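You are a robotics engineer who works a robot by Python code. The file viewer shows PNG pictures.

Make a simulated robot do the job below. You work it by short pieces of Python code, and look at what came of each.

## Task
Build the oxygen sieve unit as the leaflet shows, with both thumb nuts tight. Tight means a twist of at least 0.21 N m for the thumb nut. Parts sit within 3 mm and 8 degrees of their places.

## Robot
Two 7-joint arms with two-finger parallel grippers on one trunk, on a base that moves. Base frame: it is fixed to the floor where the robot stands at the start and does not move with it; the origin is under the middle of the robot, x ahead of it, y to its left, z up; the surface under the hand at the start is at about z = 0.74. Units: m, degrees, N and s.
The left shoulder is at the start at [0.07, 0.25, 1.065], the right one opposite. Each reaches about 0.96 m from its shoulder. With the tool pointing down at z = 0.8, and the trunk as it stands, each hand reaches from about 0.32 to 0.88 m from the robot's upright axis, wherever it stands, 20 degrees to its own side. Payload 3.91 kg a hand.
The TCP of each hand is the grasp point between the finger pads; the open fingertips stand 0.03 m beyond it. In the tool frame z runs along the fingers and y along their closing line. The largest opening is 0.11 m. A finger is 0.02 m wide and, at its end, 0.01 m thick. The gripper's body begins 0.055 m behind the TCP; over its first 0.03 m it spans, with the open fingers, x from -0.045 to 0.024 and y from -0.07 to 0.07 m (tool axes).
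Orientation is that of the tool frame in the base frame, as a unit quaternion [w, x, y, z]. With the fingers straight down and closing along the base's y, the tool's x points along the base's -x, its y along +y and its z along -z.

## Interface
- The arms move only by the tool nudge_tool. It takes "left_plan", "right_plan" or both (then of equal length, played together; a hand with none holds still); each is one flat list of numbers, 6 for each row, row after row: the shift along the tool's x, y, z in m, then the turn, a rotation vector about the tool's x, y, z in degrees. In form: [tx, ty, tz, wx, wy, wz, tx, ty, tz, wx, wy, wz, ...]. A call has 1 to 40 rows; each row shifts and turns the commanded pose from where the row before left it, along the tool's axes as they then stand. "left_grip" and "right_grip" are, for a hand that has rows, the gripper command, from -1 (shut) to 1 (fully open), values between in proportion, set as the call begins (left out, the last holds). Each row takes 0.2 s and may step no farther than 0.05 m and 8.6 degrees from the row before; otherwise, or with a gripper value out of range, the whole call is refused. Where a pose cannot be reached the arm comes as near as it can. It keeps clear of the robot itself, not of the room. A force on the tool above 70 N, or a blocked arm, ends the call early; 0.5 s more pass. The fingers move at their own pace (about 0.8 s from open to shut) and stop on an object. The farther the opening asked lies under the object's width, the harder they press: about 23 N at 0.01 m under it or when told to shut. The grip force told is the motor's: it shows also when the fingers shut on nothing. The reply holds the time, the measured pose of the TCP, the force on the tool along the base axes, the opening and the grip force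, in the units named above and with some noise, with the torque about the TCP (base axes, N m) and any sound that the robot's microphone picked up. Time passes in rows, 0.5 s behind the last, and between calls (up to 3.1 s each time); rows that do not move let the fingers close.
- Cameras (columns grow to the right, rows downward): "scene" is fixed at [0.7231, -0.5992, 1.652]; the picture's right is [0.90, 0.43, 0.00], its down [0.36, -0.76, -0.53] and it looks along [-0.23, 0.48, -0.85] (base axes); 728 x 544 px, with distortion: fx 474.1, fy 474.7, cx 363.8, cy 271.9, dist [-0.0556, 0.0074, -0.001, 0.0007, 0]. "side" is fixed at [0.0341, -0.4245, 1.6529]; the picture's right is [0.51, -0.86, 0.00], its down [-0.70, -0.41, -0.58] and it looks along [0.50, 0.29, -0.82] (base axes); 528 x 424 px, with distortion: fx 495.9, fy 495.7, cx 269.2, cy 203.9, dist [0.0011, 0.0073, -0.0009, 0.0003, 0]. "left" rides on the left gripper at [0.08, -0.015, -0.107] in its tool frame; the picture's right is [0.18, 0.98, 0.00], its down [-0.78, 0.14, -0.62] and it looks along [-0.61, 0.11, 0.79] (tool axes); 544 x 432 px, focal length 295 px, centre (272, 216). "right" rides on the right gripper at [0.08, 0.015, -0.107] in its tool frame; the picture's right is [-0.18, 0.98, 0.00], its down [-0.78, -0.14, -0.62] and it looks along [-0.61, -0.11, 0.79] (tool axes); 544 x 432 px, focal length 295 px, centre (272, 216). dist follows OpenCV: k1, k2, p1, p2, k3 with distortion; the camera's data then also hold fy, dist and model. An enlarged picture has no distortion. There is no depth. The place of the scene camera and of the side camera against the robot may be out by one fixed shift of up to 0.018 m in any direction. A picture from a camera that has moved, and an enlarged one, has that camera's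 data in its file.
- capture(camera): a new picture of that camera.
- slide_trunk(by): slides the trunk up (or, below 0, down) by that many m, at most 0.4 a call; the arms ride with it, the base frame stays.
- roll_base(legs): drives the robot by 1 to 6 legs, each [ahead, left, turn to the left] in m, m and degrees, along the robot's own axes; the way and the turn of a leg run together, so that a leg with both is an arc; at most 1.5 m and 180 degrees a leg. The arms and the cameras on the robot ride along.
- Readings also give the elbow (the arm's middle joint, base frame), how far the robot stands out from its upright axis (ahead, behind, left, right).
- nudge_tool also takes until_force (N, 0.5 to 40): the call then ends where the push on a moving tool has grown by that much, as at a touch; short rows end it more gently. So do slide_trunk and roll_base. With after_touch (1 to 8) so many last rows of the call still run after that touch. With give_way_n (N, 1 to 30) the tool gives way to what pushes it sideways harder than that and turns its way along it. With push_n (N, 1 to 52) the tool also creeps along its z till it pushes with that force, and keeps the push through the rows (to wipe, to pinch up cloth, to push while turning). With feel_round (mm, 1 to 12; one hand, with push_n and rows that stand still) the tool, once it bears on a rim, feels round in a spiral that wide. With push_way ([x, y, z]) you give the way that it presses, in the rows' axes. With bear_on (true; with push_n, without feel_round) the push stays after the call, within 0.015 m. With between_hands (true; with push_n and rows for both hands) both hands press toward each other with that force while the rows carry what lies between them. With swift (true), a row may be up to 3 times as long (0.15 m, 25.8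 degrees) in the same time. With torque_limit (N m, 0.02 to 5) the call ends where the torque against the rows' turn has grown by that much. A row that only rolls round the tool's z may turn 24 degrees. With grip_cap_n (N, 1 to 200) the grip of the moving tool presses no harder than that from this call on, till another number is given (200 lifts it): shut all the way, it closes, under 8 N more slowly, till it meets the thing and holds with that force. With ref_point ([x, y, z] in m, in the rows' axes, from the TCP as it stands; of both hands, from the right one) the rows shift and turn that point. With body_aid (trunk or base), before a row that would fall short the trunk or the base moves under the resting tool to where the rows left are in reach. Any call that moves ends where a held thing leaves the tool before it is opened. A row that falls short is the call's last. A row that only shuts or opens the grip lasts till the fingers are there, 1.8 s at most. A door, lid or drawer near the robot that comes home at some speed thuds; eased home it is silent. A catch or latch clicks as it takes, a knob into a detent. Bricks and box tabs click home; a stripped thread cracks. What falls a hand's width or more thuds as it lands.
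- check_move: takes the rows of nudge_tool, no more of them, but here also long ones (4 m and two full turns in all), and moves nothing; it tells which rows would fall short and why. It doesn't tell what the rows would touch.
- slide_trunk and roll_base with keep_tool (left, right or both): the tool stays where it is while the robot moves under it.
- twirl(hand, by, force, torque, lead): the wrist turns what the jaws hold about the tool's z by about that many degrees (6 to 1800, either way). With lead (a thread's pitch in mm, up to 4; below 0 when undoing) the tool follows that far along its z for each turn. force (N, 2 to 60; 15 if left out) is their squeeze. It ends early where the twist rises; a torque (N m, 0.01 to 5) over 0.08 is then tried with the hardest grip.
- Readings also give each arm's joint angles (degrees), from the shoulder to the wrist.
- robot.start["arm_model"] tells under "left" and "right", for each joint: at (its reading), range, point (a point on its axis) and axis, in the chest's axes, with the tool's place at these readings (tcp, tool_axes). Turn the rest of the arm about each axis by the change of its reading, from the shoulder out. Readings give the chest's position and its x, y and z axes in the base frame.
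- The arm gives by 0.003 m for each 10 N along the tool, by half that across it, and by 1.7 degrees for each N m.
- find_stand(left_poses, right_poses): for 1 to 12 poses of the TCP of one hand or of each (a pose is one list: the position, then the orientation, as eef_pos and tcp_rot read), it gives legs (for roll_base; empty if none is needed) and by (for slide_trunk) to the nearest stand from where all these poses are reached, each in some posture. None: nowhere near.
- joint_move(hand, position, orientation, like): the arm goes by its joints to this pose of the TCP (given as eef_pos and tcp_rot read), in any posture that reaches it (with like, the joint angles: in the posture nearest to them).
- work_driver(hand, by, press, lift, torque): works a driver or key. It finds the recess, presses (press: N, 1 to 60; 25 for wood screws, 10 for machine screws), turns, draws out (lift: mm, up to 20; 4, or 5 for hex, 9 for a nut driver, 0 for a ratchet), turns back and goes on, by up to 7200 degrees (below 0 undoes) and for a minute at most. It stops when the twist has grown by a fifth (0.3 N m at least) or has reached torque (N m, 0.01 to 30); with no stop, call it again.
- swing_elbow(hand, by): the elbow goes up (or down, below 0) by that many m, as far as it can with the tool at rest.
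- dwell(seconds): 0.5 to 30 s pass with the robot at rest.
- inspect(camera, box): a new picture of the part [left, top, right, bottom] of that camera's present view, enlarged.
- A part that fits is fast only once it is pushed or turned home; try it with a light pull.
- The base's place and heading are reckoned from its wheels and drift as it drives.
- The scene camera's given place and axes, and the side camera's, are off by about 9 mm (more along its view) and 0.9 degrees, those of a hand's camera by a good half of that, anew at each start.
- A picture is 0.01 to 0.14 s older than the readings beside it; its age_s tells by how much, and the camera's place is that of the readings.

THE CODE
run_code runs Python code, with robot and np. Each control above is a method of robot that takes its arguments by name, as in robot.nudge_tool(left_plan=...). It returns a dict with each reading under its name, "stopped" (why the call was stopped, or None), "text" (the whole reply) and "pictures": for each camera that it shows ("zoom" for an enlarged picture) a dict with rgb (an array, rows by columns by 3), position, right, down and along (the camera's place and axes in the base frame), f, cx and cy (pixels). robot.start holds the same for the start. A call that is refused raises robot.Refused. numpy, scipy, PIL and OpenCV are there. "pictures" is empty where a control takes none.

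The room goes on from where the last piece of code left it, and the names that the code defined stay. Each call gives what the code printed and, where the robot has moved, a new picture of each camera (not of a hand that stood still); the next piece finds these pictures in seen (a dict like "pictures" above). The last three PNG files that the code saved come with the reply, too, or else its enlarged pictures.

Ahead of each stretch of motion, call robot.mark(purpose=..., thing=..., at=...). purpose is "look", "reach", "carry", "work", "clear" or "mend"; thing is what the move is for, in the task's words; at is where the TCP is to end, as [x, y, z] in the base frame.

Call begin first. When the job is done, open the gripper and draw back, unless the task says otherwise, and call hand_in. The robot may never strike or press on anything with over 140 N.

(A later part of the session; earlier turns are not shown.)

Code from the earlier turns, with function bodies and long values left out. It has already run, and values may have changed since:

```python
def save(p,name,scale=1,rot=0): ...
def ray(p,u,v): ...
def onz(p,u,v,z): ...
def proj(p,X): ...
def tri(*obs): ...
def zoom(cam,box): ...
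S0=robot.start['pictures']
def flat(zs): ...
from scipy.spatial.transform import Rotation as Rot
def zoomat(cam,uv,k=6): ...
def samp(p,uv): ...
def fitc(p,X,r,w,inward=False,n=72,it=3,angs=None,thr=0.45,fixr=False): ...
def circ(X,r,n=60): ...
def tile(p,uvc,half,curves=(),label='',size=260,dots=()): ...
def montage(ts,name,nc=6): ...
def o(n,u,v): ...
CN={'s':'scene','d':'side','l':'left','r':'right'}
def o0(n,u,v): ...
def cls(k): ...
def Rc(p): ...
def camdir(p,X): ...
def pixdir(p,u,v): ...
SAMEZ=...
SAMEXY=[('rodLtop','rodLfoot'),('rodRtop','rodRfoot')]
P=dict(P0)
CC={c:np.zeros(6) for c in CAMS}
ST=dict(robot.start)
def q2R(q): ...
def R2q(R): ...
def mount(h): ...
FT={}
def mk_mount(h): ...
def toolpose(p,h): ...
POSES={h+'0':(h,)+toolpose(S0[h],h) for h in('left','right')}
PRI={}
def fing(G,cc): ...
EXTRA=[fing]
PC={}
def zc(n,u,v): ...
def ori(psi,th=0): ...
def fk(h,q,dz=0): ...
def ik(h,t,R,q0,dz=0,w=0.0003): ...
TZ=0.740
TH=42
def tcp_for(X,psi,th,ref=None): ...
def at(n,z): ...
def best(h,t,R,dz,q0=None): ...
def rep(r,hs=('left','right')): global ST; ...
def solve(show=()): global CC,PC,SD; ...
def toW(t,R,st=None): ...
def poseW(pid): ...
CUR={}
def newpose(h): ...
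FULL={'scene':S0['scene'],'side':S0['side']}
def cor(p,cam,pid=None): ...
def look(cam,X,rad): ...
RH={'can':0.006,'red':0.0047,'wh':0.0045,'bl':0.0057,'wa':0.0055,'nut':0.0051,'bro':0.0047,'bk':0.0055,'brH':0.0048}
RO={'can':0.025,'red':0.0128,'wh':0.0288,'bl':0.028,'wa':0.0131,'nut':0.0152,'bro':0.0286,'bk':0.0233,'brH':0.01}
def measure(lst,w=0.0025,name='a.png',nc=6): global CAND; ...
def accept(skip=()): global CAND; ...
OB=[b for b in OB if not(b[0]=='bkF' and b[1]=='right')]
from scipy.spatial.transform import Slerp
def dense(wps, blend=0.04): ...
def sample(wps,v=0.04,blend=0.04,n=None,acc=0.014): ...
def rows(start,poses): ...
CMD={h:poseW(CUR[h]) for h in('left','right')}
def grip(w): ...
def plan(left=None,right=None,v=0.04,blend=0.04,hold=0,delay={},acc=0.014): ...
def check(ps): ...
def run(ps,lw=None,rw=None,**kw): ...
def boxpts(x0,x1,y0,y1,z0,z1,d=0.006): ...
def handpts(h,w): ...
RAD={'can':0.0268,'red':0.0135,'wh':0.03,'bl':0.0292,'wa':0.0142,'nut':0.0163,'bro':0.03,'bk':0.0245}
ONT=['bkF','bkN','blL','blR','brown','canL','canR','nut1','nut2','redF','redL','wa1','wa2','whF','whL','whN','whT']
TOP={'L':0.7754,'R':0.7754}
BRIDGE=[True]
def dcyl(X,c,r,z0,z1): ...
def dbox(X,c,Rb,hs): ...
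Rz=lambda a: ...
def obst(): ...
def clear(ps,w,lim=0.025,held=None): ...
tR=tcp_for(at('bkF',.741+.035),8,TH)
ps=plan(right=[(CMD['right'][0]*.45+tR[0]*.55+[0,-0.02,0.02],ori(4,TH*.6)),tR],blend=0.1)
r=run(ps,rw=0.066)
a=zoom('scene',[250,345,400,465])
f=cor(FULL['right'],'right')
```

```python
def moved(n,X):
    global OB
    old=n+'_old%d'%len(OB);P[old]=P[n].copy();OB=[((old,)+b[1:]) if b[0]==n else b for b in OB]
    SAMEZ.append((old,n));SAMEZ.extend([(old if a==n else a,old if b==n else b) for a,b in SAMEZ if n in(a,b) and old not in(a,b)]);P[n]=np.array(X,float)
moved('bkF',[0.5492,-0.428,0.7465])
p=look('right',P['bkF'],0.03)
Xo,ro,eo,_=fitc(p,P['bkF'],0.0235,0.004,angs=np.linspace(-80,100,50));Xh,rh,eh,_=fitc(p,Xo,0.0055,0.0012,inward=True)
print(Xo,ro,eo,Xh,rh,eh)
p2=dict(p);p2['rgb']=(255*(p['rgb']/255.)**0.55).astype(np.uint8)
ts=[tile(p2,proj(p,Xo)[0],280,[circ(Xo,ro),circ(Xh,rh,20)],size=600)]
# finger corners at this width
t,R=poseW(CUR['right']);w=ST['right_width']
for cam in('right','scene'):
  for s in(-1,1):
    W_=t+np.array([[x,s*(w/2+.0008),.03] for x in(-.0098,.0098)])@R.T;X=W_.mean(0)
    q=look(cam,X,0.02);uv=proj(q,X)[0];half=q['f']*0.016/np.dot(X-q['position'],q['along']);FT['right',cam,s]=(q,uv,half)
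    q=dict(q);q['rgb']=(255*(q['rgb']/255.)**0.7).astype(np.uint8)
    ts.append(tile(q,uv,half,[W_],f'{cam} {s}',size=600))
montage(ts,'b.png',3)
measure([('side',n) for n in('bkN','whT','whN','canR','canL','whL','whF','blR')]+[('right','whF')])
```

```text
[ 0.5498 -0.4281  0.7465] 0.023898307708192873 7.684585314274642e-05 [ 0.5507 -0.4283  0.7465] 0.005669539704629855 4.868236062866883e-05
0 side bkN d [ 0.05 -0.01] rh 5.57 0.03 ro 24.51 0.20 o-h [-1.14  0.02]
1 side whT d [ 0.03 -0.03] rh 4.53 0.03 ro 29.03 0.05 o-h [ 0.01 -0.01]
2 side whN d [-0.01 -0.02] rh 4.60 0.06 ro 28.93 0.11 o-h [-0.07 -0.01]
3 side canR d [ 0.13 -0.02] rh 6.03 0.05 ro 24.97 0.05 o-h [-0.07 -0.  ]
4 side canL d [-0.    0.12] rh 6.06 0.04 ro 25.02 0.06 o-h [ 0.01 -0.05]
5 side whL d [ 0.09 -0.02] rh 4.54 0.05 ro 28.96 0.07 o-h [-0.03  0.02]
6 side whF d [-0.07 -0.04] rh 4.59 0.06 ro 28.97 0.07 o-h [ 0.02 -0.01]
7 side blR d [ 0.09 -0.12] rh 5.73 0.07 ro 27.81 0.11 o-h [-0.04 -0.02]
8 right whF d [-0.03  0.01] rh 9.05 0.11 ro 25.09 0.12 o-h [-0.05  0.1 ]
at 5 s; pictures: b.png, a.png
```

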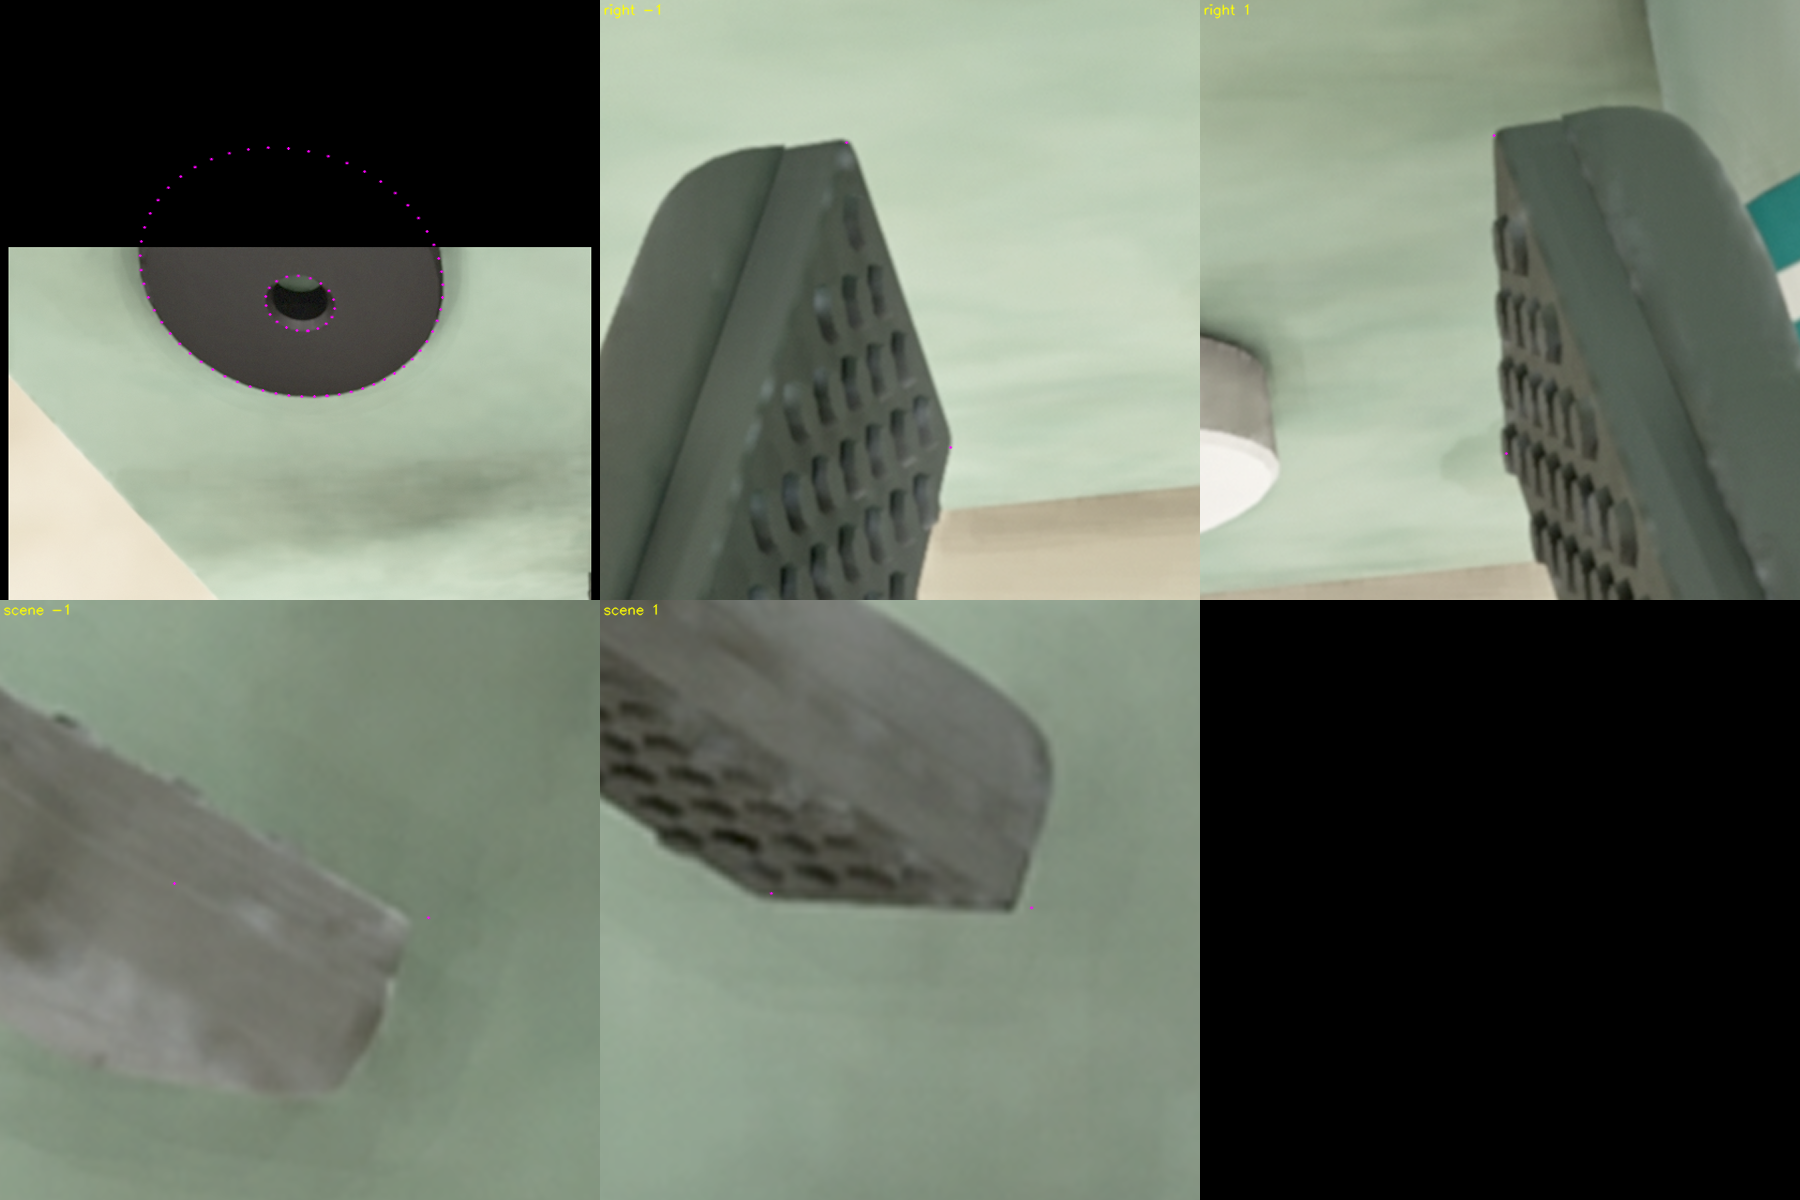

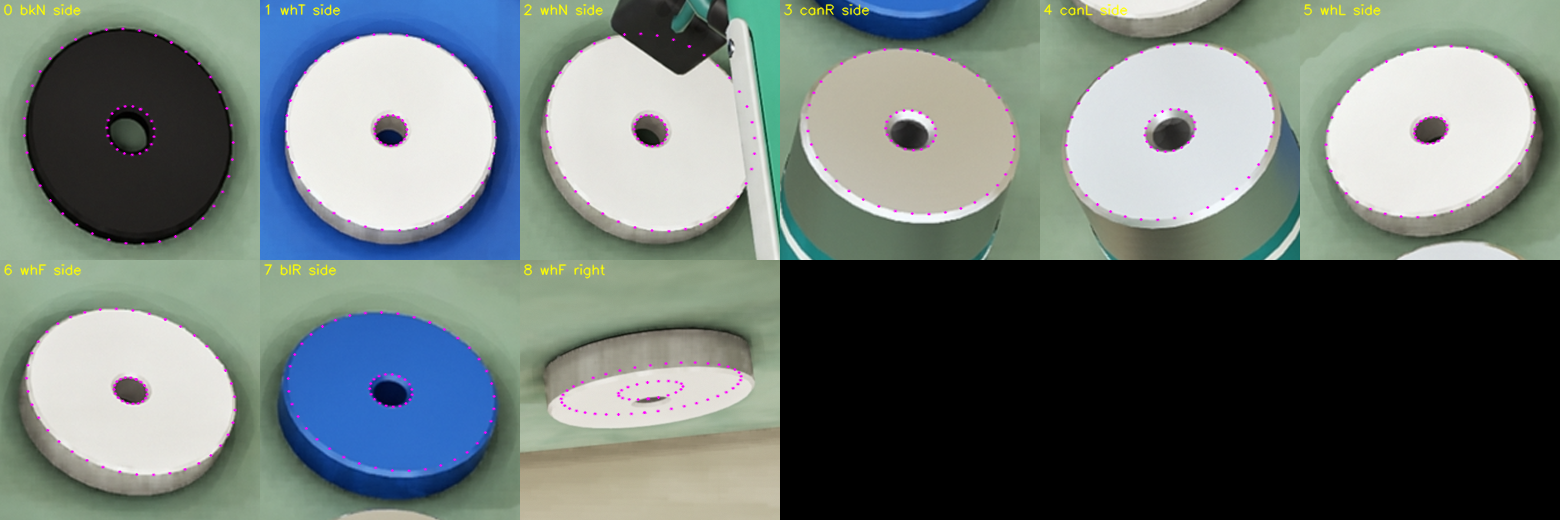

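```python
import inspect as _i
CAND=[]
def fobs(h,cam,s,sx,u,v,size=600,sig=0.0003):
    p,uv,half=FT[h,cam,s];q=uv+(np.array([u,v])-size/2)*half/(size/2)
    w=round(ST[h+'_width'],4);base='f%+d%+d'%(sx,s);n=base+'w%.4f'%w
    if n not in P:
        off=np.array([0,s*(w-0.1101)/2,0]);P[n]=P[base]+off
        EXTRA.append(lambda G,cc,n=n,base=base,off=off:(G(n)-G(base)-off)/1e-4)
    OB.append((n,cam,CUR[h] if cam==h else None,CUR[h],pixdir(p,*q),sig/(0.17 if cam==h else 0.9)))
for a in[('right',-1,1,248,139),('right',-1,-1,352,444),('right',1,1,294,132),('scene',-1,-1,410,320),('scene',1,1,158,297),('scene',1,-1,414,312)]: fobs('right',*a)
def manual(cam,n,u,v,rad,size=260,sig=0.0003,X=None):
    X=P[n] if X is None else X
    p=look(cam,X,rad*1.05+.0025);uv=proj(p,X)[0];half=np.abs(proj(p,circ(X,rad))-uv).max()
    q=uv+(np.array([u,v])-size/2)*half/(size/2)
    OB.append((n,cam,CUR.get(cam),None,pixdir(p,*q),sig/np.linalg.norm(X-p['position'])))
manual('right','whF',130.5,139.5,RO['wh']*1.25)
OB.append(('bkF','right',CUR['right'],None,camdir(look('right',P['bkF'],0.03),Xh),0.0002/0.1))
solve('all');print({k:np.r_[v[:3]*1000,np.degrees(v[3:])].round(2) for k,v in PC.items()})
ts=[]
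for cam,X,rad in[('scene',P['bkF'],.03),('right',P['canR']*[1,1,0]+[0,0,.77],.05),('right',P['brown'],.04)]:
    p=look(cam,X,rad);uv=proj(p,X)[0];half=np.abs(proj(p,circ(X,rad))-uv).max()
    cu={0:[circ(P['bkF'],.0235),circ(P['bkF']-[0,0,.006],.0235)],1:[circ(at('canR',.7405),.0255)],2:[circ(P['brown'],.0286)]}[len(ts)]
    ts.append(tile(p,uv,half,cu,cam,size=500))
montage(ts,'a.png',3)
```

```text
cost 29.3 n 92 rms mm 0.115
scene [  2.7574 -13.4142   5.7369] [-0.6564  0.2459 -0.4357] sd [0.9603 0.851  0.9954]
side [-8.0565 -6.3791  6.5752] [-0.254   0.47    0.7723] sd [0.9657 0.9914 1.033 ]
left [  1.6278   2.2993 -11.5658] [-0.1029  0.2929 -0.2892] sd [0.3567 0.5512 0.6852]
right [-3.053  -0.5293 -5.9036] [-0.0749 -0.0804 -0.3937] sd [0.2742 0.5426 0.6881]
stands {0: array([0., 0., 0., 0., 0., 0.]), 1: array([ 0.0003,  0.0011, -0.    ,  0.    ,  0.    , -0.0001])}
bkF [ 0.5477 -0.4281  0.7488] [1.1 0.6 1. ]
bkF_old84 [ 0.6098 -0.404   0.7488] [0.5 0.5 1. ]
bkN [ 0.3114 -0.4116  0.7488] [0.5 0.5 1. ]
blL [0.4151 0.0304 0.753 ] [0.5 0.5 0.9]
blR [ 0.8038 -0.2719  0.753 ] [0.5 0.5 0.9]
brH1 [0.5813 0.2437 0.7548] [0.6 0.7 0.9]
brH2 [0.5757 0.1278 0.7548] [0.5 0.5 0.9]
brown [ 0.8132 -0.0575  0.7522] [0.5 0.6 0.8]
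canL [0.3182 0.0602 0.8512] [0.5 0.6 0.8]
canR [ 0.6639 -0.3126  0.8512] [0.5 0.4 0.8]
f+1+1 [0.0098 0.0559 0.0286] [0.1 0.1 0.7]
f+1+1w0.0662 [0.0098 0.0339 0.0286] [0.2 0.2 0.7]
f+1-1 [ 0.0098 -0.0559  0.0286] [0.1 0.2 0.7]
f+1-1w0.0662 [ 0.0098 -0.0339  0.0286] [0.2 0.2 0.7]
f-1+1 [-0.0098  0.0559  0.0286] [0.1 0.2 0.7]
f-1+1w0.0662 [-0.0098  0.0339  0.0286] [0.2 0.2 0.7]
f-1-1 [-0.0097 -0.0559  0.0286] [0.1 0.1 0.7]
f-1-1w0.0662 [-0.0097 -0.0339  0.0286] [0.2 0.2 0.7]
nut1 [ 0.4837 -0.0635  0.7559] [0.4 0.4 0.9]
nut2 [ 0.4446 -0.1335  0.7559] [0.4 0.4 0.9]
redF [0.7573 0.0432 0.7623] [0.6 0.6 0.9]
redL [0.3233 0.1889 0.7623] [0.6 0.6 0.9]
rodLfoot [ 0.607  -0.0253  0.7777] [0.4 0.4 0.8]
rodLtop [ 0.6069 -0.0252  0.9915] [0.4 0.4 0.8]
rodRfoot [ 0.6187 -0.1408  0.7776] [0.4 0.4 0.8]
rodRtop [ 0.6187 -0.1407  0.9915] [0.4 0.4 0.8]
wa1 [ 0.3241 -0.0475  0.749 ] [0.5 0.5 0.9]
wa2 [ 0.2834 -0.1536  0.749 ] [0.5 0.5 0.9]
whF [ 0.7734 -0.3799  0.7522] [0.6 0.5 0.8]
whL [0.4024 0.1639 0.7521] [0.5 0.6 0.8]
whN [ 0.454  -0.4184  0.7521] [0.5 0.5 0.8]
whT [ 0.4004 -0.2722  0.7559] [0.4 0.4 0.9]
{'left0': array([-0.24,  0.05,  0.2 ,  0.04,  0.02, -0.03]), 'right0': array([ 0.25, -0.09, -0.17, -0.06, -0.02,  0.  ]), 'left@2.0': array([ 0.15, -0.33, -0.02, -0.04, -0.02,  0.03]), 'right@2.0': array([ 0.03,  0.24,  0.56,  0.05, -0.02, -0.01]), 'right@5.4': array([-0.18,  0.09, -0.57, -0.  ,  0.04,  0.01])}
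at 5 s; pictures: a.png
```

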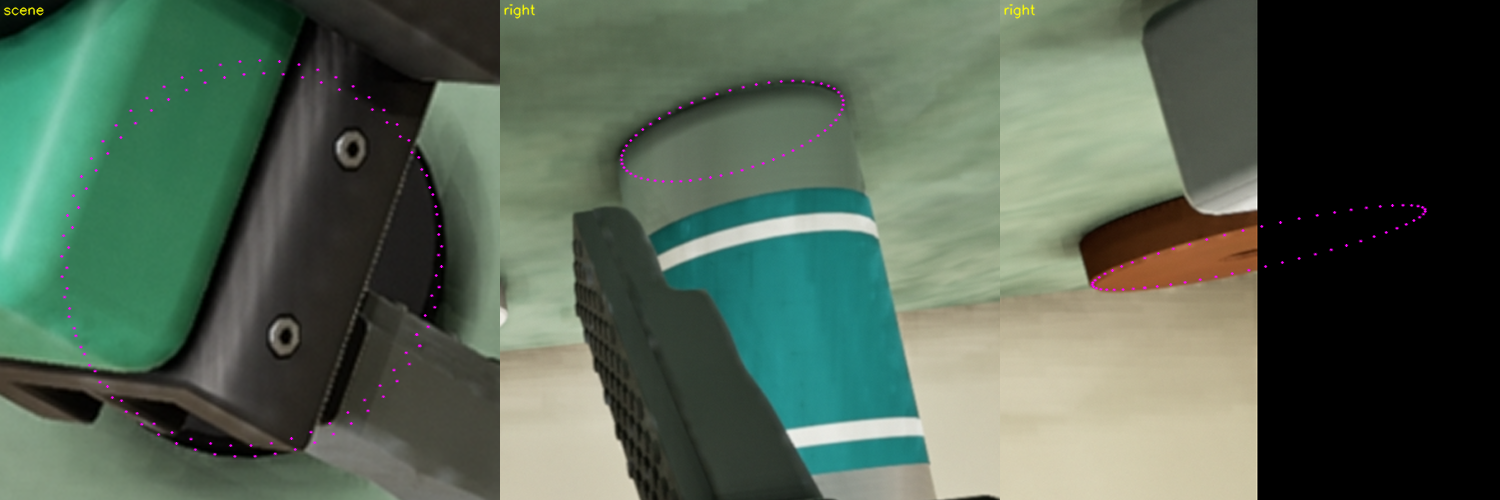

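```python
TZ=0.7425;TIP=np.array([0.0098,0,0.0288]);TOP={'L':0.7769,'R':0.7769}
P['bkF'][:2]=[0.5483,-0.4283]
def sync(*hs):
    for h in hs: CMD[h]=poseW(CUR[h])
def tipW(h):
    t,R=poseW(CUR[h]);return t+R@TIP
sync('right')
g=tcp_for(at('bkF',TZ+.0013),8,TH)
ps=plan(right=[(g[0]+[0,0,.026],g[1]),g],blend=0.016,v=0.02,acc=0.008);clear(ps,0.066)
robot.mark(purpose='reach',thing='black ring',at=g[0].tolist())
r=run(ps);print(tipW('right'))
def handview(h,extra=(),name='a.png',gam=0.65,cams=None,rad=0.045,ref=None):
    t,R=poseW(CUR[h]);w=ST[h+'_width'];X=t+R@(TIP if ref is None else ref);ts=[]
    W_=t+np.array([[x,s*(w/2+.0008),.0286] for x in(-.0098,.0098) for s in(-1,1)])@R.T
    for cam in(cams or (h,'scene')):
        q=look(cam,X,rad);uv=proj(q,X)[0];half=q['f']*rad/np.dot(X-q['position'],q['along']);HV[cam]=(q,uv,half)
        q=dict(q);q['rgb']=(255*(q['rgb']/255.)**gam).astype(np.uint8)
        ts.append(tile(q,uv,half,[W_]+list(extra),cam,size=700))
    montage(ts,name,len(ts))
HV={}
handview('right',[circ(P['bkF'],.0233),circ(P['bkF'],.0056,16)])
```

```text
clear right ['fing-table 0.3', 'fing-bkF 8.5']
t 7.5 stopped: None
  right [0.5339, -0.4308, 0.7724] F [-0.1, 0.1, -0.8] T [0.01, -0.02, 0.02] w 0.0662 gf 0.0 q [57.0, 66.4, -69.6, 97.3, -124.8, 43.1, -148.5] elb [0.0814, -0.6094, 0.9759]
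  ["right joints allow a turn about the tool's z of: [360.0, -30.0]"] chest [-0.1393, -0.0014, 1.0666] base [-0.1427, 0.0001, -0.6]
   right meas-cmd mm [-1.6 -0.2  2.2] deg [ 0.26 -0.12  0.13]
[ 0.5468 -0.4283  0.7461]
at 7 s; pictures: scene, right, side, a.png
```

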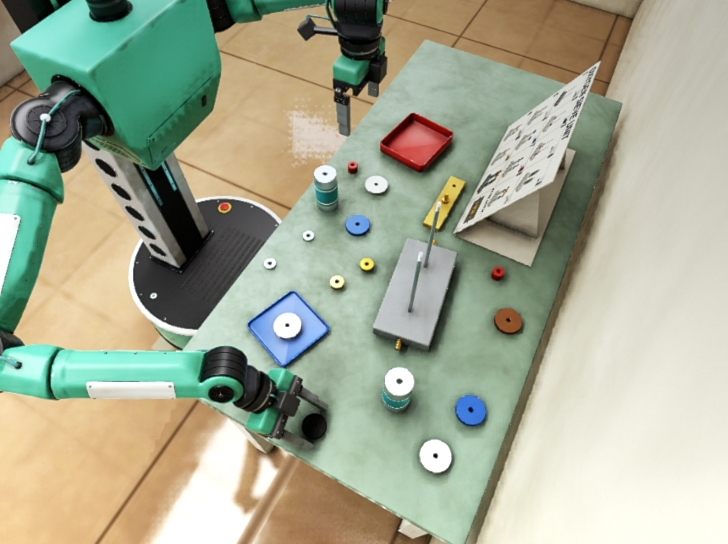

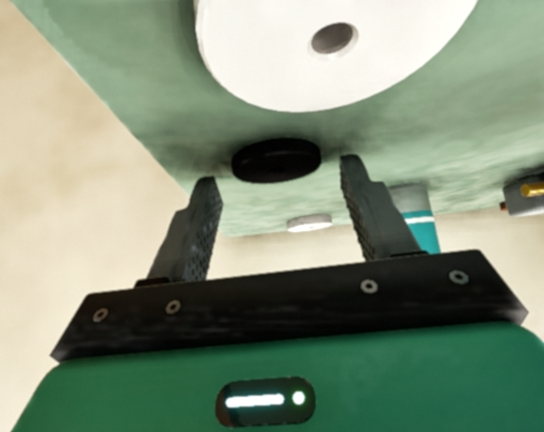

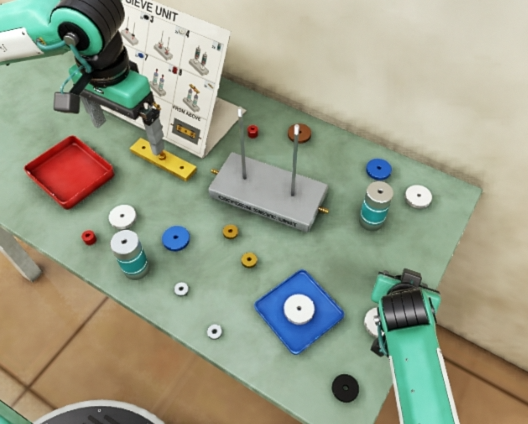

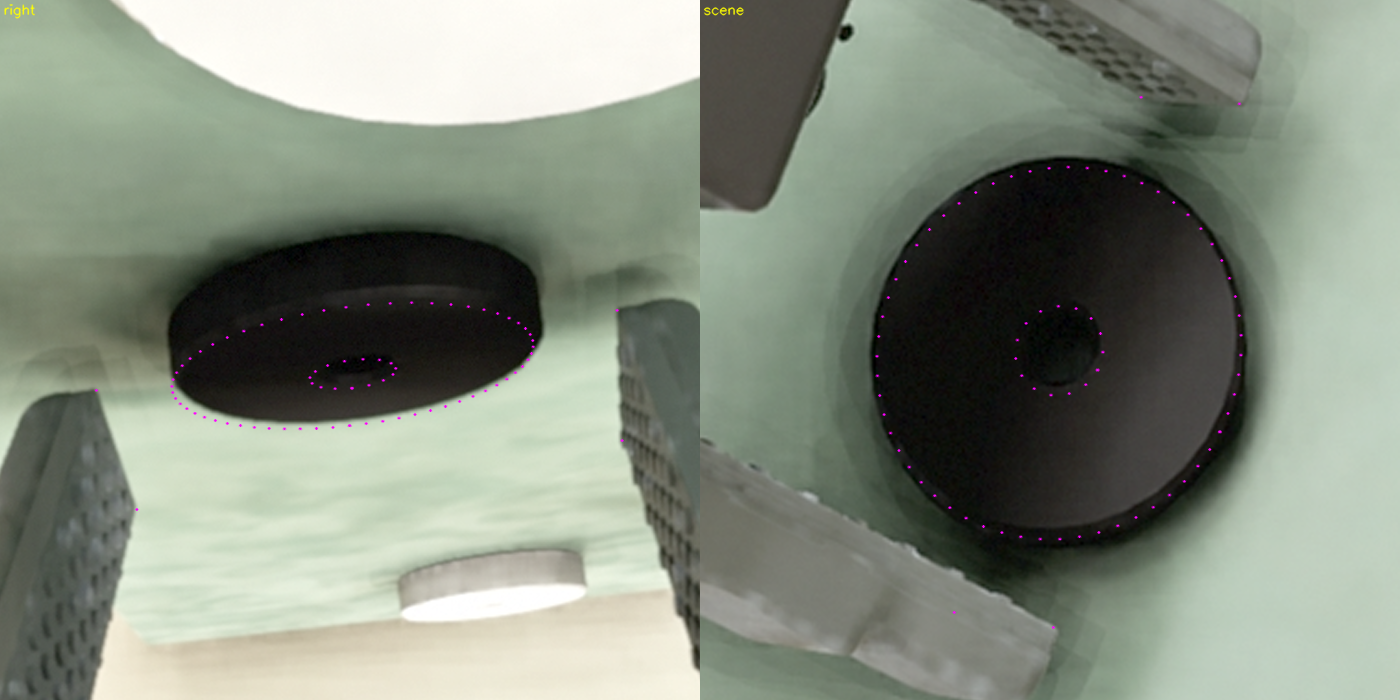

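```python
def hvobs(cam,n,u,v,pp=None,sig=0.0002,size=700):
    q,uv,half=HV[cam];a=uv+(np.array([u,v])-size/2)*half/(size/2)
    X=P[n] if pp is None else poseW(pp)[0]+poseW(pp)[1]@P[n]
    OB.append((n,cam,CUR.get(cam),pp,pixdir(q,*a),sig/np.linalg.norm(X-q['position'])))
hvobs('right','bkF',354,366);hvobs('scene','bkF',358,344);hvobs('right','whF',494,603,sig=0.0005)
for s,sx,u,v in[(1,-1,540,104),(1,1,440,98),(-1,-1,356,627)]:
    FT['right','scene',s]=HV['scene'];fobs('right','scene',s,sx,u,v,size=700)
measure([('right','whN')]);accept()
solve(['bkF','whN','f+1+1','rodRtop']);print({k:np.r_[v[:3]*1000,np.degrees(v[3:])].round(2) for k,v in PC.items()});print(tipW('right'),CC['right'])
```

```text
0 right whN d [-0.94 -0.03] rh 4.41 0.06 ro 28.82 0.16 o-h [0.59 0.2 ]
cost 32.5 n 99 rms mm 0.119
bkF [ 0.5479 -0.4278  0.7483] [0.5 0.5 0.7]
whN [ 0.454  -0.4183  0.7518] [0.5 0.4 0.7]
f+1+1 [0.0098 0.0558 0.0288] [0.1 0.1 0.6]
rodRtop [ 0.6188 -0.1407  0.9912] [0.4 0.4 0.7]
{'left0': array([-0.21,  0.06,  0.19,  0.04,  0.02, -0.03]), 'right0': array([ 0.22, -0.09, -0.19, -0.06, -0.03,  0.01]), 'left@2.0': array([ 0.14, -0.32, -0.03, -0.03, -0.02,  0.02]), 'right@2.0': array([-0.  ,  0.27,  0.55,  0.05, -0.01, -0.  ]), 'right@5.4': array([-0.31,  0.12, -0.79,  0.  ,  0.03, -0.  ]), 'right@7.5': array([ 0.17, -0.07,  0.26, -0.  ,  0.01,  0.01])}
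[ 0.547  -0.4284  0.7463] [-0.003  -0.0007 -0.0056 -0.0012 -0.0016 -0.0067]
at 7 s; pictures: a.png
```

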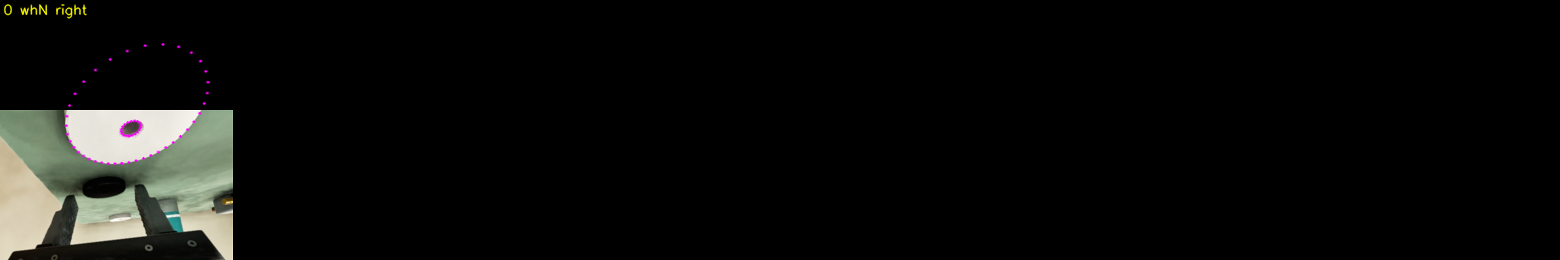

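```python
TZ=0.742;TOP={'L':0.7766,'R':0.7766}
def step(h,t,R=None,n=2,hold=0,**kw):
    t0,R0_=CMD[h];R=R0_ if R is None else R;rv=Rot.from_matrix(R@R0_.T).as_rotvec()
    p=[(t0+(t-t0)*(i+1)/n,Rot.from_rotvec(rv*(i+1)/n).as_matrix()@R0_) for i in range(n)]
    return run({h:p+[p[-1]]*hold},**kw)
def setgrip(h,w,n=1,**kw):
    return run({h:[CMD[h]]*n},**{h[0]+'w':w},**kw)
sync('right')
g=tcp_for(at('bkF',TZ+.0008),8,TH)
r=step('right',*g,n=1,hold=1);print(tipW('right'))
if tipW('right')[2]<TZ+.0022:
    r=setgrip('right',0.0);print(tipW('right'))
handview('right',[circ(P['bkF'],.0233),circ(P['bkF'],.0056,16)])
```

```text
t 8.0 stopped: None
  right [0.5359, -0.428, 0.7688] F [0.0, 0.1, -0.8] T [-0.02, 0.0, -0.04] w 0.0662 gf 0.1 q [56.7, 65.8, -69.7, 97.2, -126.5, 43.3, -147.1] elb [0.0771, -0.6101, 0.9723]
  ["right joints allow a turn about the tool's z of: [360.0, -30.0]"] chest [-0.1392, -0.0015, 1.0666] base [-0.1427, 0.0001, -0.6]
   right meas-cmd mm [ 0.8  1.5 -2.2] deg [-0.21 -0.2  -0.38]
[ 0.5488 -0.4265  0.7406]
t 9.0 stopped: None
  right [0.5351, -0.429, 0.7699] F [-1.0, -0.3, 0.3] T [-0.01, -0.01, 0.02] w 0.0455 gf 22.8 q [56.8, 65.8, -69.6, 97.1, -126.0, 43.4, -147.4] elb [0.0771, -0.6101, 0.9723]
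  ["right joints allow a turn about the tool's z of: [360.0, -30.0]"] chest [-0.1392, -0.0015, 1.0666] base [-0.1427, 0.0001, -0.6]
   right meas-cmd mm [ 0.4  1.1 -0.6] deg [-0.08 -0.08 -0.39]
[ 0.5483 -0.4268  0.7422]
at 9 s; pictures: scene, right, side, a.png
```

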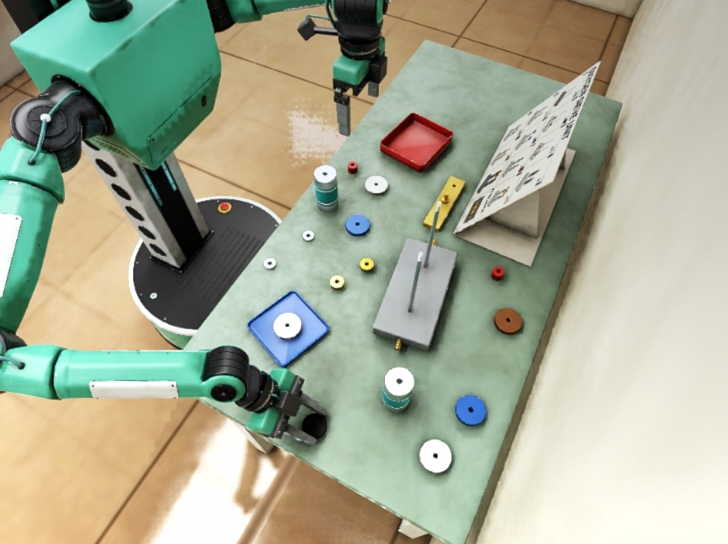

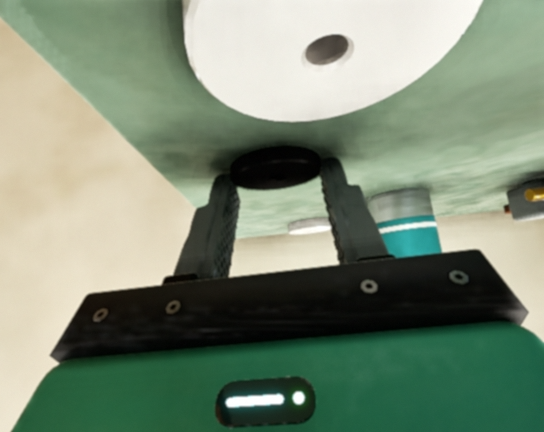

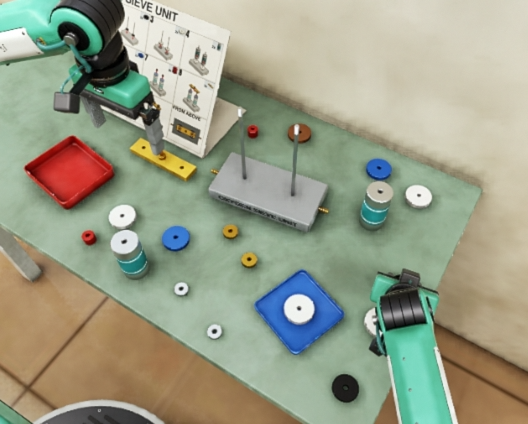

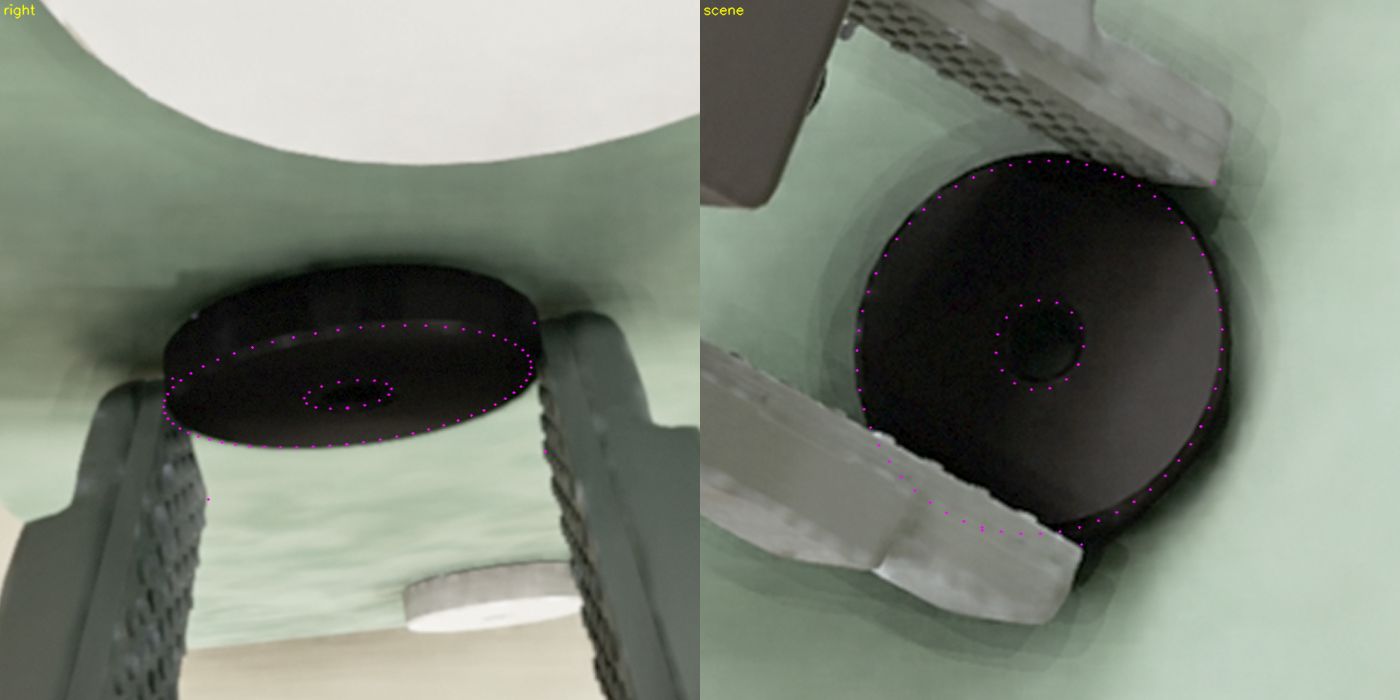

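```python
HREF={};HELD={}
THK={'bk':0.0063,'wh':0.0098,'can':0.109,'bl':0.0106,'red':0.020,'wa':0.0066,'nut':0.0136}
def took(h,n,top=None):
    t,R=poseW(CUR[h]);HREF[h]=R.T@((P[n] if top is None else top)-t);HREF[h][1]=0;HELD[h]=n
    if n in ONT:ONT.remove(n)
    P['H'+n]=HREF[h].copy();print('held top in tool',HREF[h])
def heldpts(h,th):
    c=cls(HELD[h]);up=ori(0,th).T@[0,0,1.];ex=ori(0,th).T@[1.,0,0];a=np.linspace(0,2*np.pi,30)
    return np.vstack([HREF[h]-up*d+RAD[c]*(np.outer(np.cos(a),ex)+np.outer(np.sin(a),[0,1,0])) for d in np.linspace(0,THK[c],2+int(THK[c]/.01))])
def place(h,xy,zbot,psi,th):
    return tcp_for([xy[0],xy[1],zbot+THK[cls(HELD[h])]],psi,th,HREF[h])
took('right','bkF')
c0=CMD['right'];e=place('right',P['rodRtop'],P['rodRtop'][2]+.009,8,TH)
ps=plan(right=[(c0[0]+[0,0,.12],c0[1]),(e[0]+[-.02,-.09,.022],e[1]),(e[0]+[0,0,.018],e[1]),e],blend=[.06,.08,.02]);clear(ps,.046,held=heldpts('right',TH));check(ps)
robot.mark(purpose='carry',thing='black ring',at=place('right',P['rodRtop'],TOP['R'],8,TH)[0].tolist())
r=run(ps)
def rodview(h,s,th,rad=0.04,cams=None):
    t,R=poseW(CUR[h]);X=t+R@HREF[h];c=cls(HELD[h]);T=P['rod%stop'%s]
    print('held top',X,'rod-held mm',((T-X)*1000).round(1))
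    ex=[circ(X,RO[c]),circ(X,RH[c],16),circ(X-[0,0,THK[c]],RO[c]),circ(T,.003,12),circ(T-[0,0,.0215],.004,12),circ(T-[0,0,.05],.004,12)]
    handview(h,ex,cams=cams,rad=rad,ref=R.T@((X-[0,0,THK[c]/2 if c!='can' else THK[c]])*.6+T*.4-t))
rodview('right','R',TH)
```

```text
held top in tool [0.0062 0.     0.024 ]
clear right ['fing-table -0.2', 'fing-rodR 20.7', 'held-table 0.5', 'held-rodR 22.4']
rows [16] every row is in reach
t 13.2 stopped: None
  right [0.6068, -0.1385, 1.0252] F [-0.2, -0.1, 0.1] T [-0.01, 0.0, 0.0] w 0.0455 gf 22.5 q [86.6, 31.2, -69.3, 91.1, -124.8, 80.8, -132.0] elb [0.2769, -0.4438, 1.0497]
  ["right joints allow a turn about the tool's z of: [330.0, -40.0]"] chest [-0.1388, -0.001, 1.064] base [-0.1427, 0.0001, -0.6]
   right meas-cmd mm [ 1.7  4.3 -3.3] deg [-0.05  0.01 -0.36]
held top [ 0.6204 -0.1365  1.0032] rod-held mm [ -1.7  -4.2 -12. ]
at 13 s; pictures: scene, right, side, a.png
```

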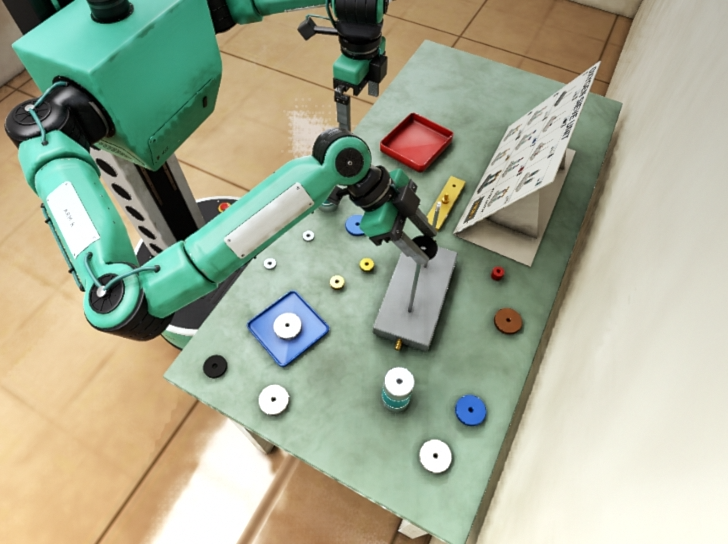

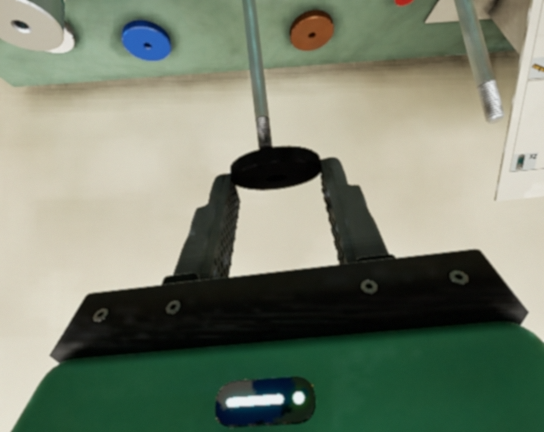

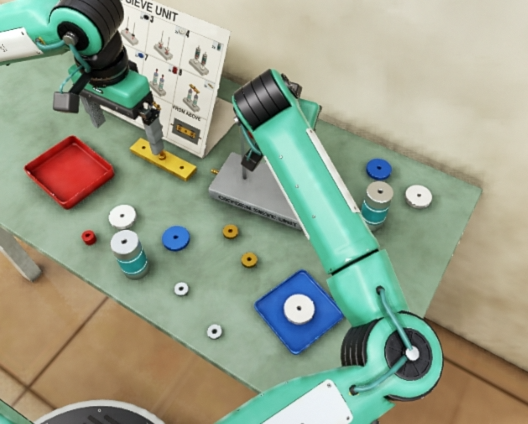

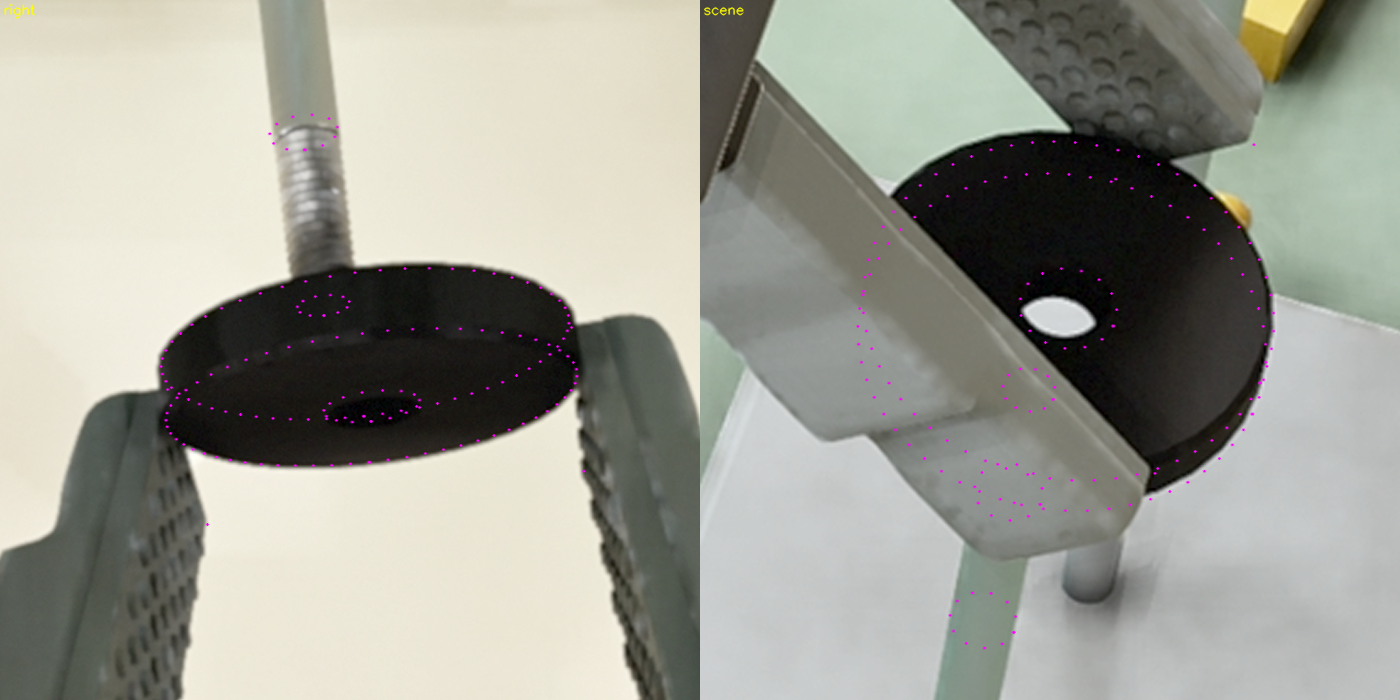

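```python
for s in'LR':
    P['rod%sthr'%s]=P['rod%stop'%s]-[0,0,.0215];SAMEXY.append(('rod%stop'%s,'rod%sthr'%s))
    EXTRA.append(lambda G,cc,s=s:(G('rod%stop'%s)[2]-G('rod%sthr'%s)[2]-.0215)/0.001)
for n,k,u,v in[('rodLthr','s1',811,361),('rodLthr','d2',384,122),('rodRthr','s1',720,612),('rodRthr','d2',712,226)]:
    p,a,b=o(k,u,v);OB.append((n,CN[k[0]],None,None,pixdir(p,a,b),0.001/0.8))
pid=CUR['right']
hvobs('right','rodRthr',308,134);hvobs('right','HbkF',373,412,pid);hvobs('scene','HbkF',362,302,pid)
PRI['HbkF']=(HREF['right'].copy(),np.array([.0007,.0003,.0007]))
FT['right','scene',1]=HV['scene'];fobs('right','scene',1,-1,548,141,size=700)
measure([('right','blR'),('right','brown'),('right','canR')],nc=3);accept()
solve(['HbkF','rodRtop']);print(PC[pid]*1000)
HREF['right']=P['HbkF'].copy()
t,R=poseW(pid);print('rod-held',(P['rodRtop']-(t+R@HREF['right']))*1000)
print(POSES[pid][1],ST['right_eef_pos'])
```

```text
0 right blR d [-0.25  0.54] rh 5.67 0.06 ro 27.60 0.08 o-h [-0.17  0.07]
1 right brown d [-0.44  0.  ] rh 4.41 0.06 ro 28.84 0.09 o-h [-0.05 -0.02]
2 right canR d [-0.18  0.88] rh 6.00 0.06 ro 24.80 0.11 o-h [-0.02  0.14]
cost 35.7 n 110 rms mm 0.129
HbkF [0.0058 0.0001 0.0236] [0.2 0.2 0.5]
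rodRtop [ 0.6188 -0.1407  0.9909] [0.4 0.4 0.5]
[-0.3451 -0.1939  0.3275 -0.038  -0.3213  0.1215]
rod-held [ -1.0215  -3.8807 -13.1941]
[ 0.6087 -0.139   1.0252] [0.6068, -0.1385, 1.0252]
at 13 s; pictures: a.png
```

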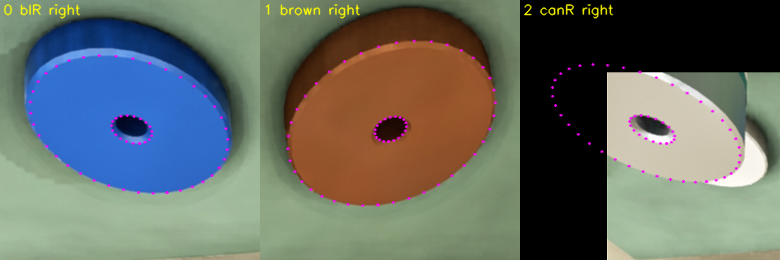

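```python
def heldW(h):
    t,R=poseW(CUR[h]);return t+R@HREF[h]
def align(h,s,gap,off=(0,0),n=2,hold=1,**kw):
    sync(h);d=P['rod%stop'%s]+[off[0],off[1],gap+THK[cls(HELD[h])]]-heldW(h);print('shift mm',(d*1000).round(1))
    return step(h,CMD[h][0]+d,n=n,hold=hold,**kw)
r=align('right','R',0.003)
rodview('right','R',TH)
```

```text
shift mm [-1.  -3.9 -3.9]
t 13.9 stopped: None
  right [0.6067, -0.1439, 1.0213] F [0.3, -0.6, -0.4] T [-0.04, 0.01, -0.01] w 0.0455 gf 23.6 q [86.3, 31.9, -69.3, 91.4, -124.8, 80.4, -132.2] elb [0.2726, -0.4434, 1.0481]
  ["right joints allow a turn about the tool's z of: [330.0, -40.0]"] chest [-0.1387, -0.0012, 1.064] base [-0.1427, 0.0001, -0.6]
   right meas-cmd mm [ 0.3 -0.6  0.6] deg [-0.01 -0.06 -0.05]
held top [ 0.6192 -0.1413  1.0009] rod-held mm [ -0.3   0.6 -10. ]
at 14 s; pictures: scene, right, side, a.png
```

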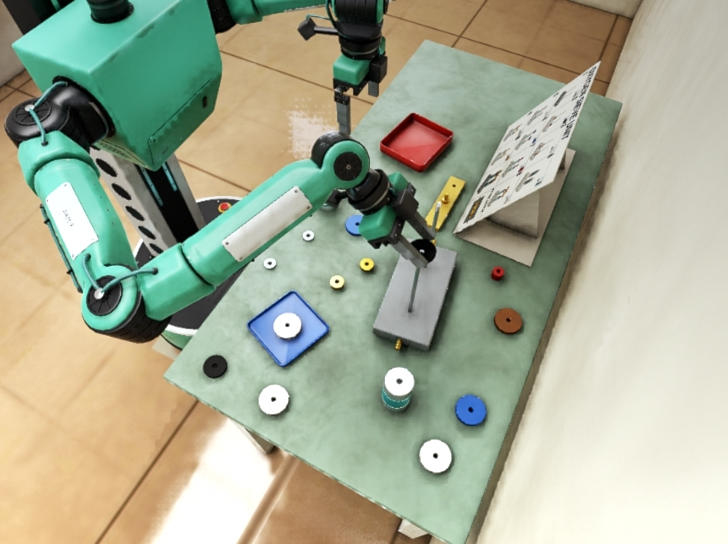

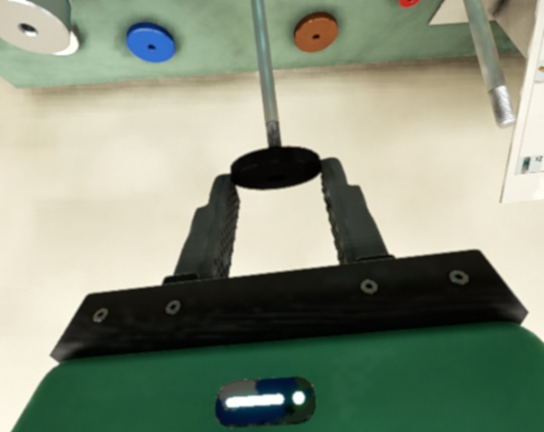

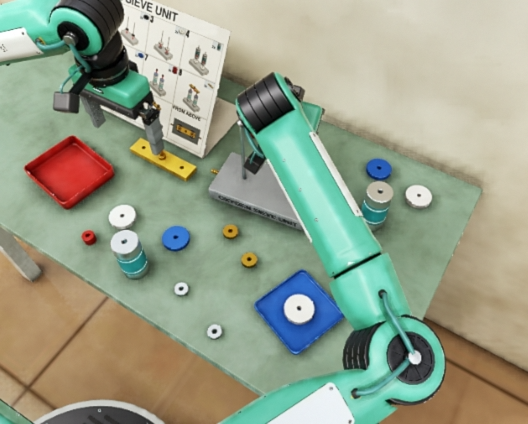

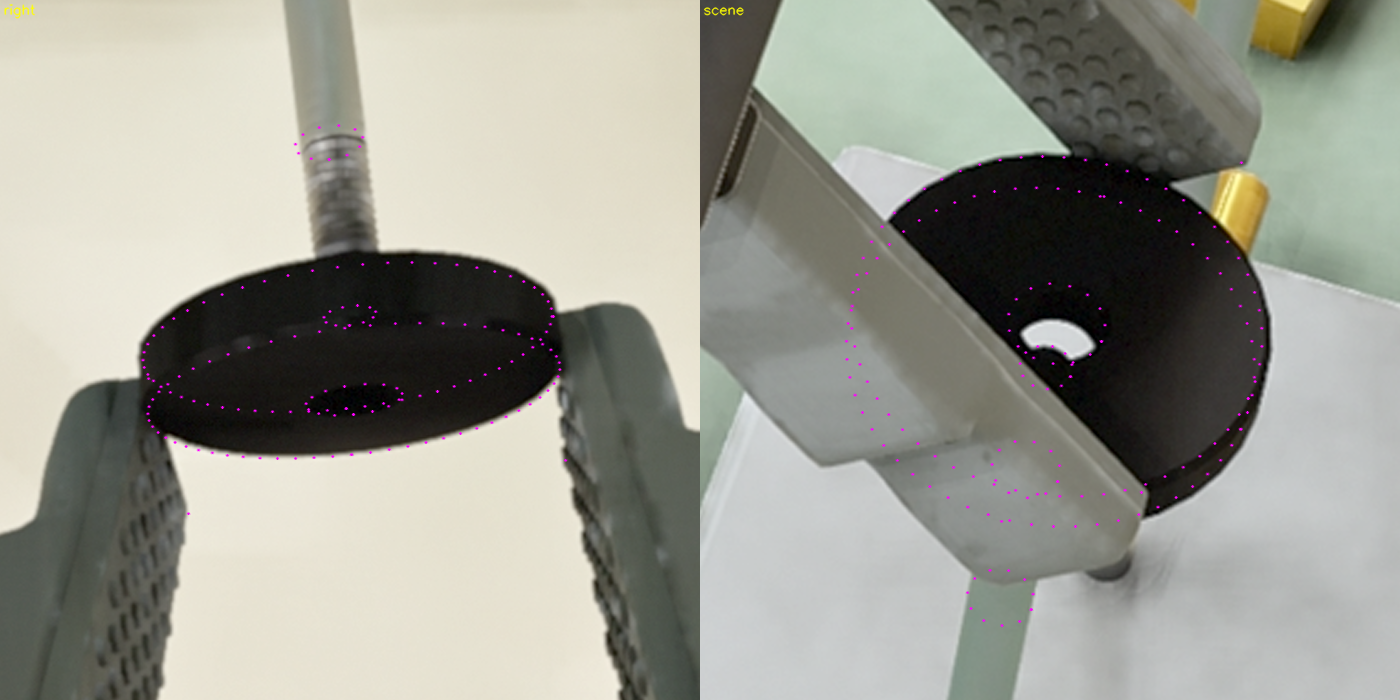

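```python
def thread(h,s,depth,off=(0,0),uf=4,st=0.003,**kw):
    # down from the present hover till the part's bottom is `depth` under the tip
    sync(h);t,R=CMD[h];H=heldW(h);T=P['rod%stop'%s]
    lat=np.r_[T[:2]+off-H[:2],0];dz=H[2]-THK[cls(HELD[h])]-(T[2]-depth);n=int(np.ceil(dz/st))
    print('lat',lat*1000,'dz',dz)
    p=[(t+lat-[0,0,dz*(i+1)/n],R) for i in range(n)]
    return run({h:p+[p[-1]]*2},until_force=uf,**kw)
r=thread('right','R',0.014,off=(0,0.0002))
rodview('right','R',TH)
```

```text
lat [-0.3262  0.8292  0.    ] dz 0.017654949135271547
t 15.9 stopped: None
  right [0.6068, -0.1425, 1.0034] F [-1.3, -0.4, 0.0] T [0.01, 0.01, 0.01] w 0.0455 gf 22.9 q [84.9, 32.2, -70.1, 92.2, -126.0, 79.2, -131.3] elb [0.2706, -0.4468, 1.0377]
  ["right joints allow a turn about the tool's z of: [330.0, -50.0]"] chest [-0.1388, -0.0011, 1.064] base [-0.1427, 0.0001, -0.6]
   right meas-cmd mm [-0.2 -1.2 -0.6] deg [-0.05 -0.01  0.09]
held top [ 0.6187 -0.1416  0.9826] rod-held mm [0.2 1.  8.3]
at 16 s; pictures: scene, right, side, a.png
```

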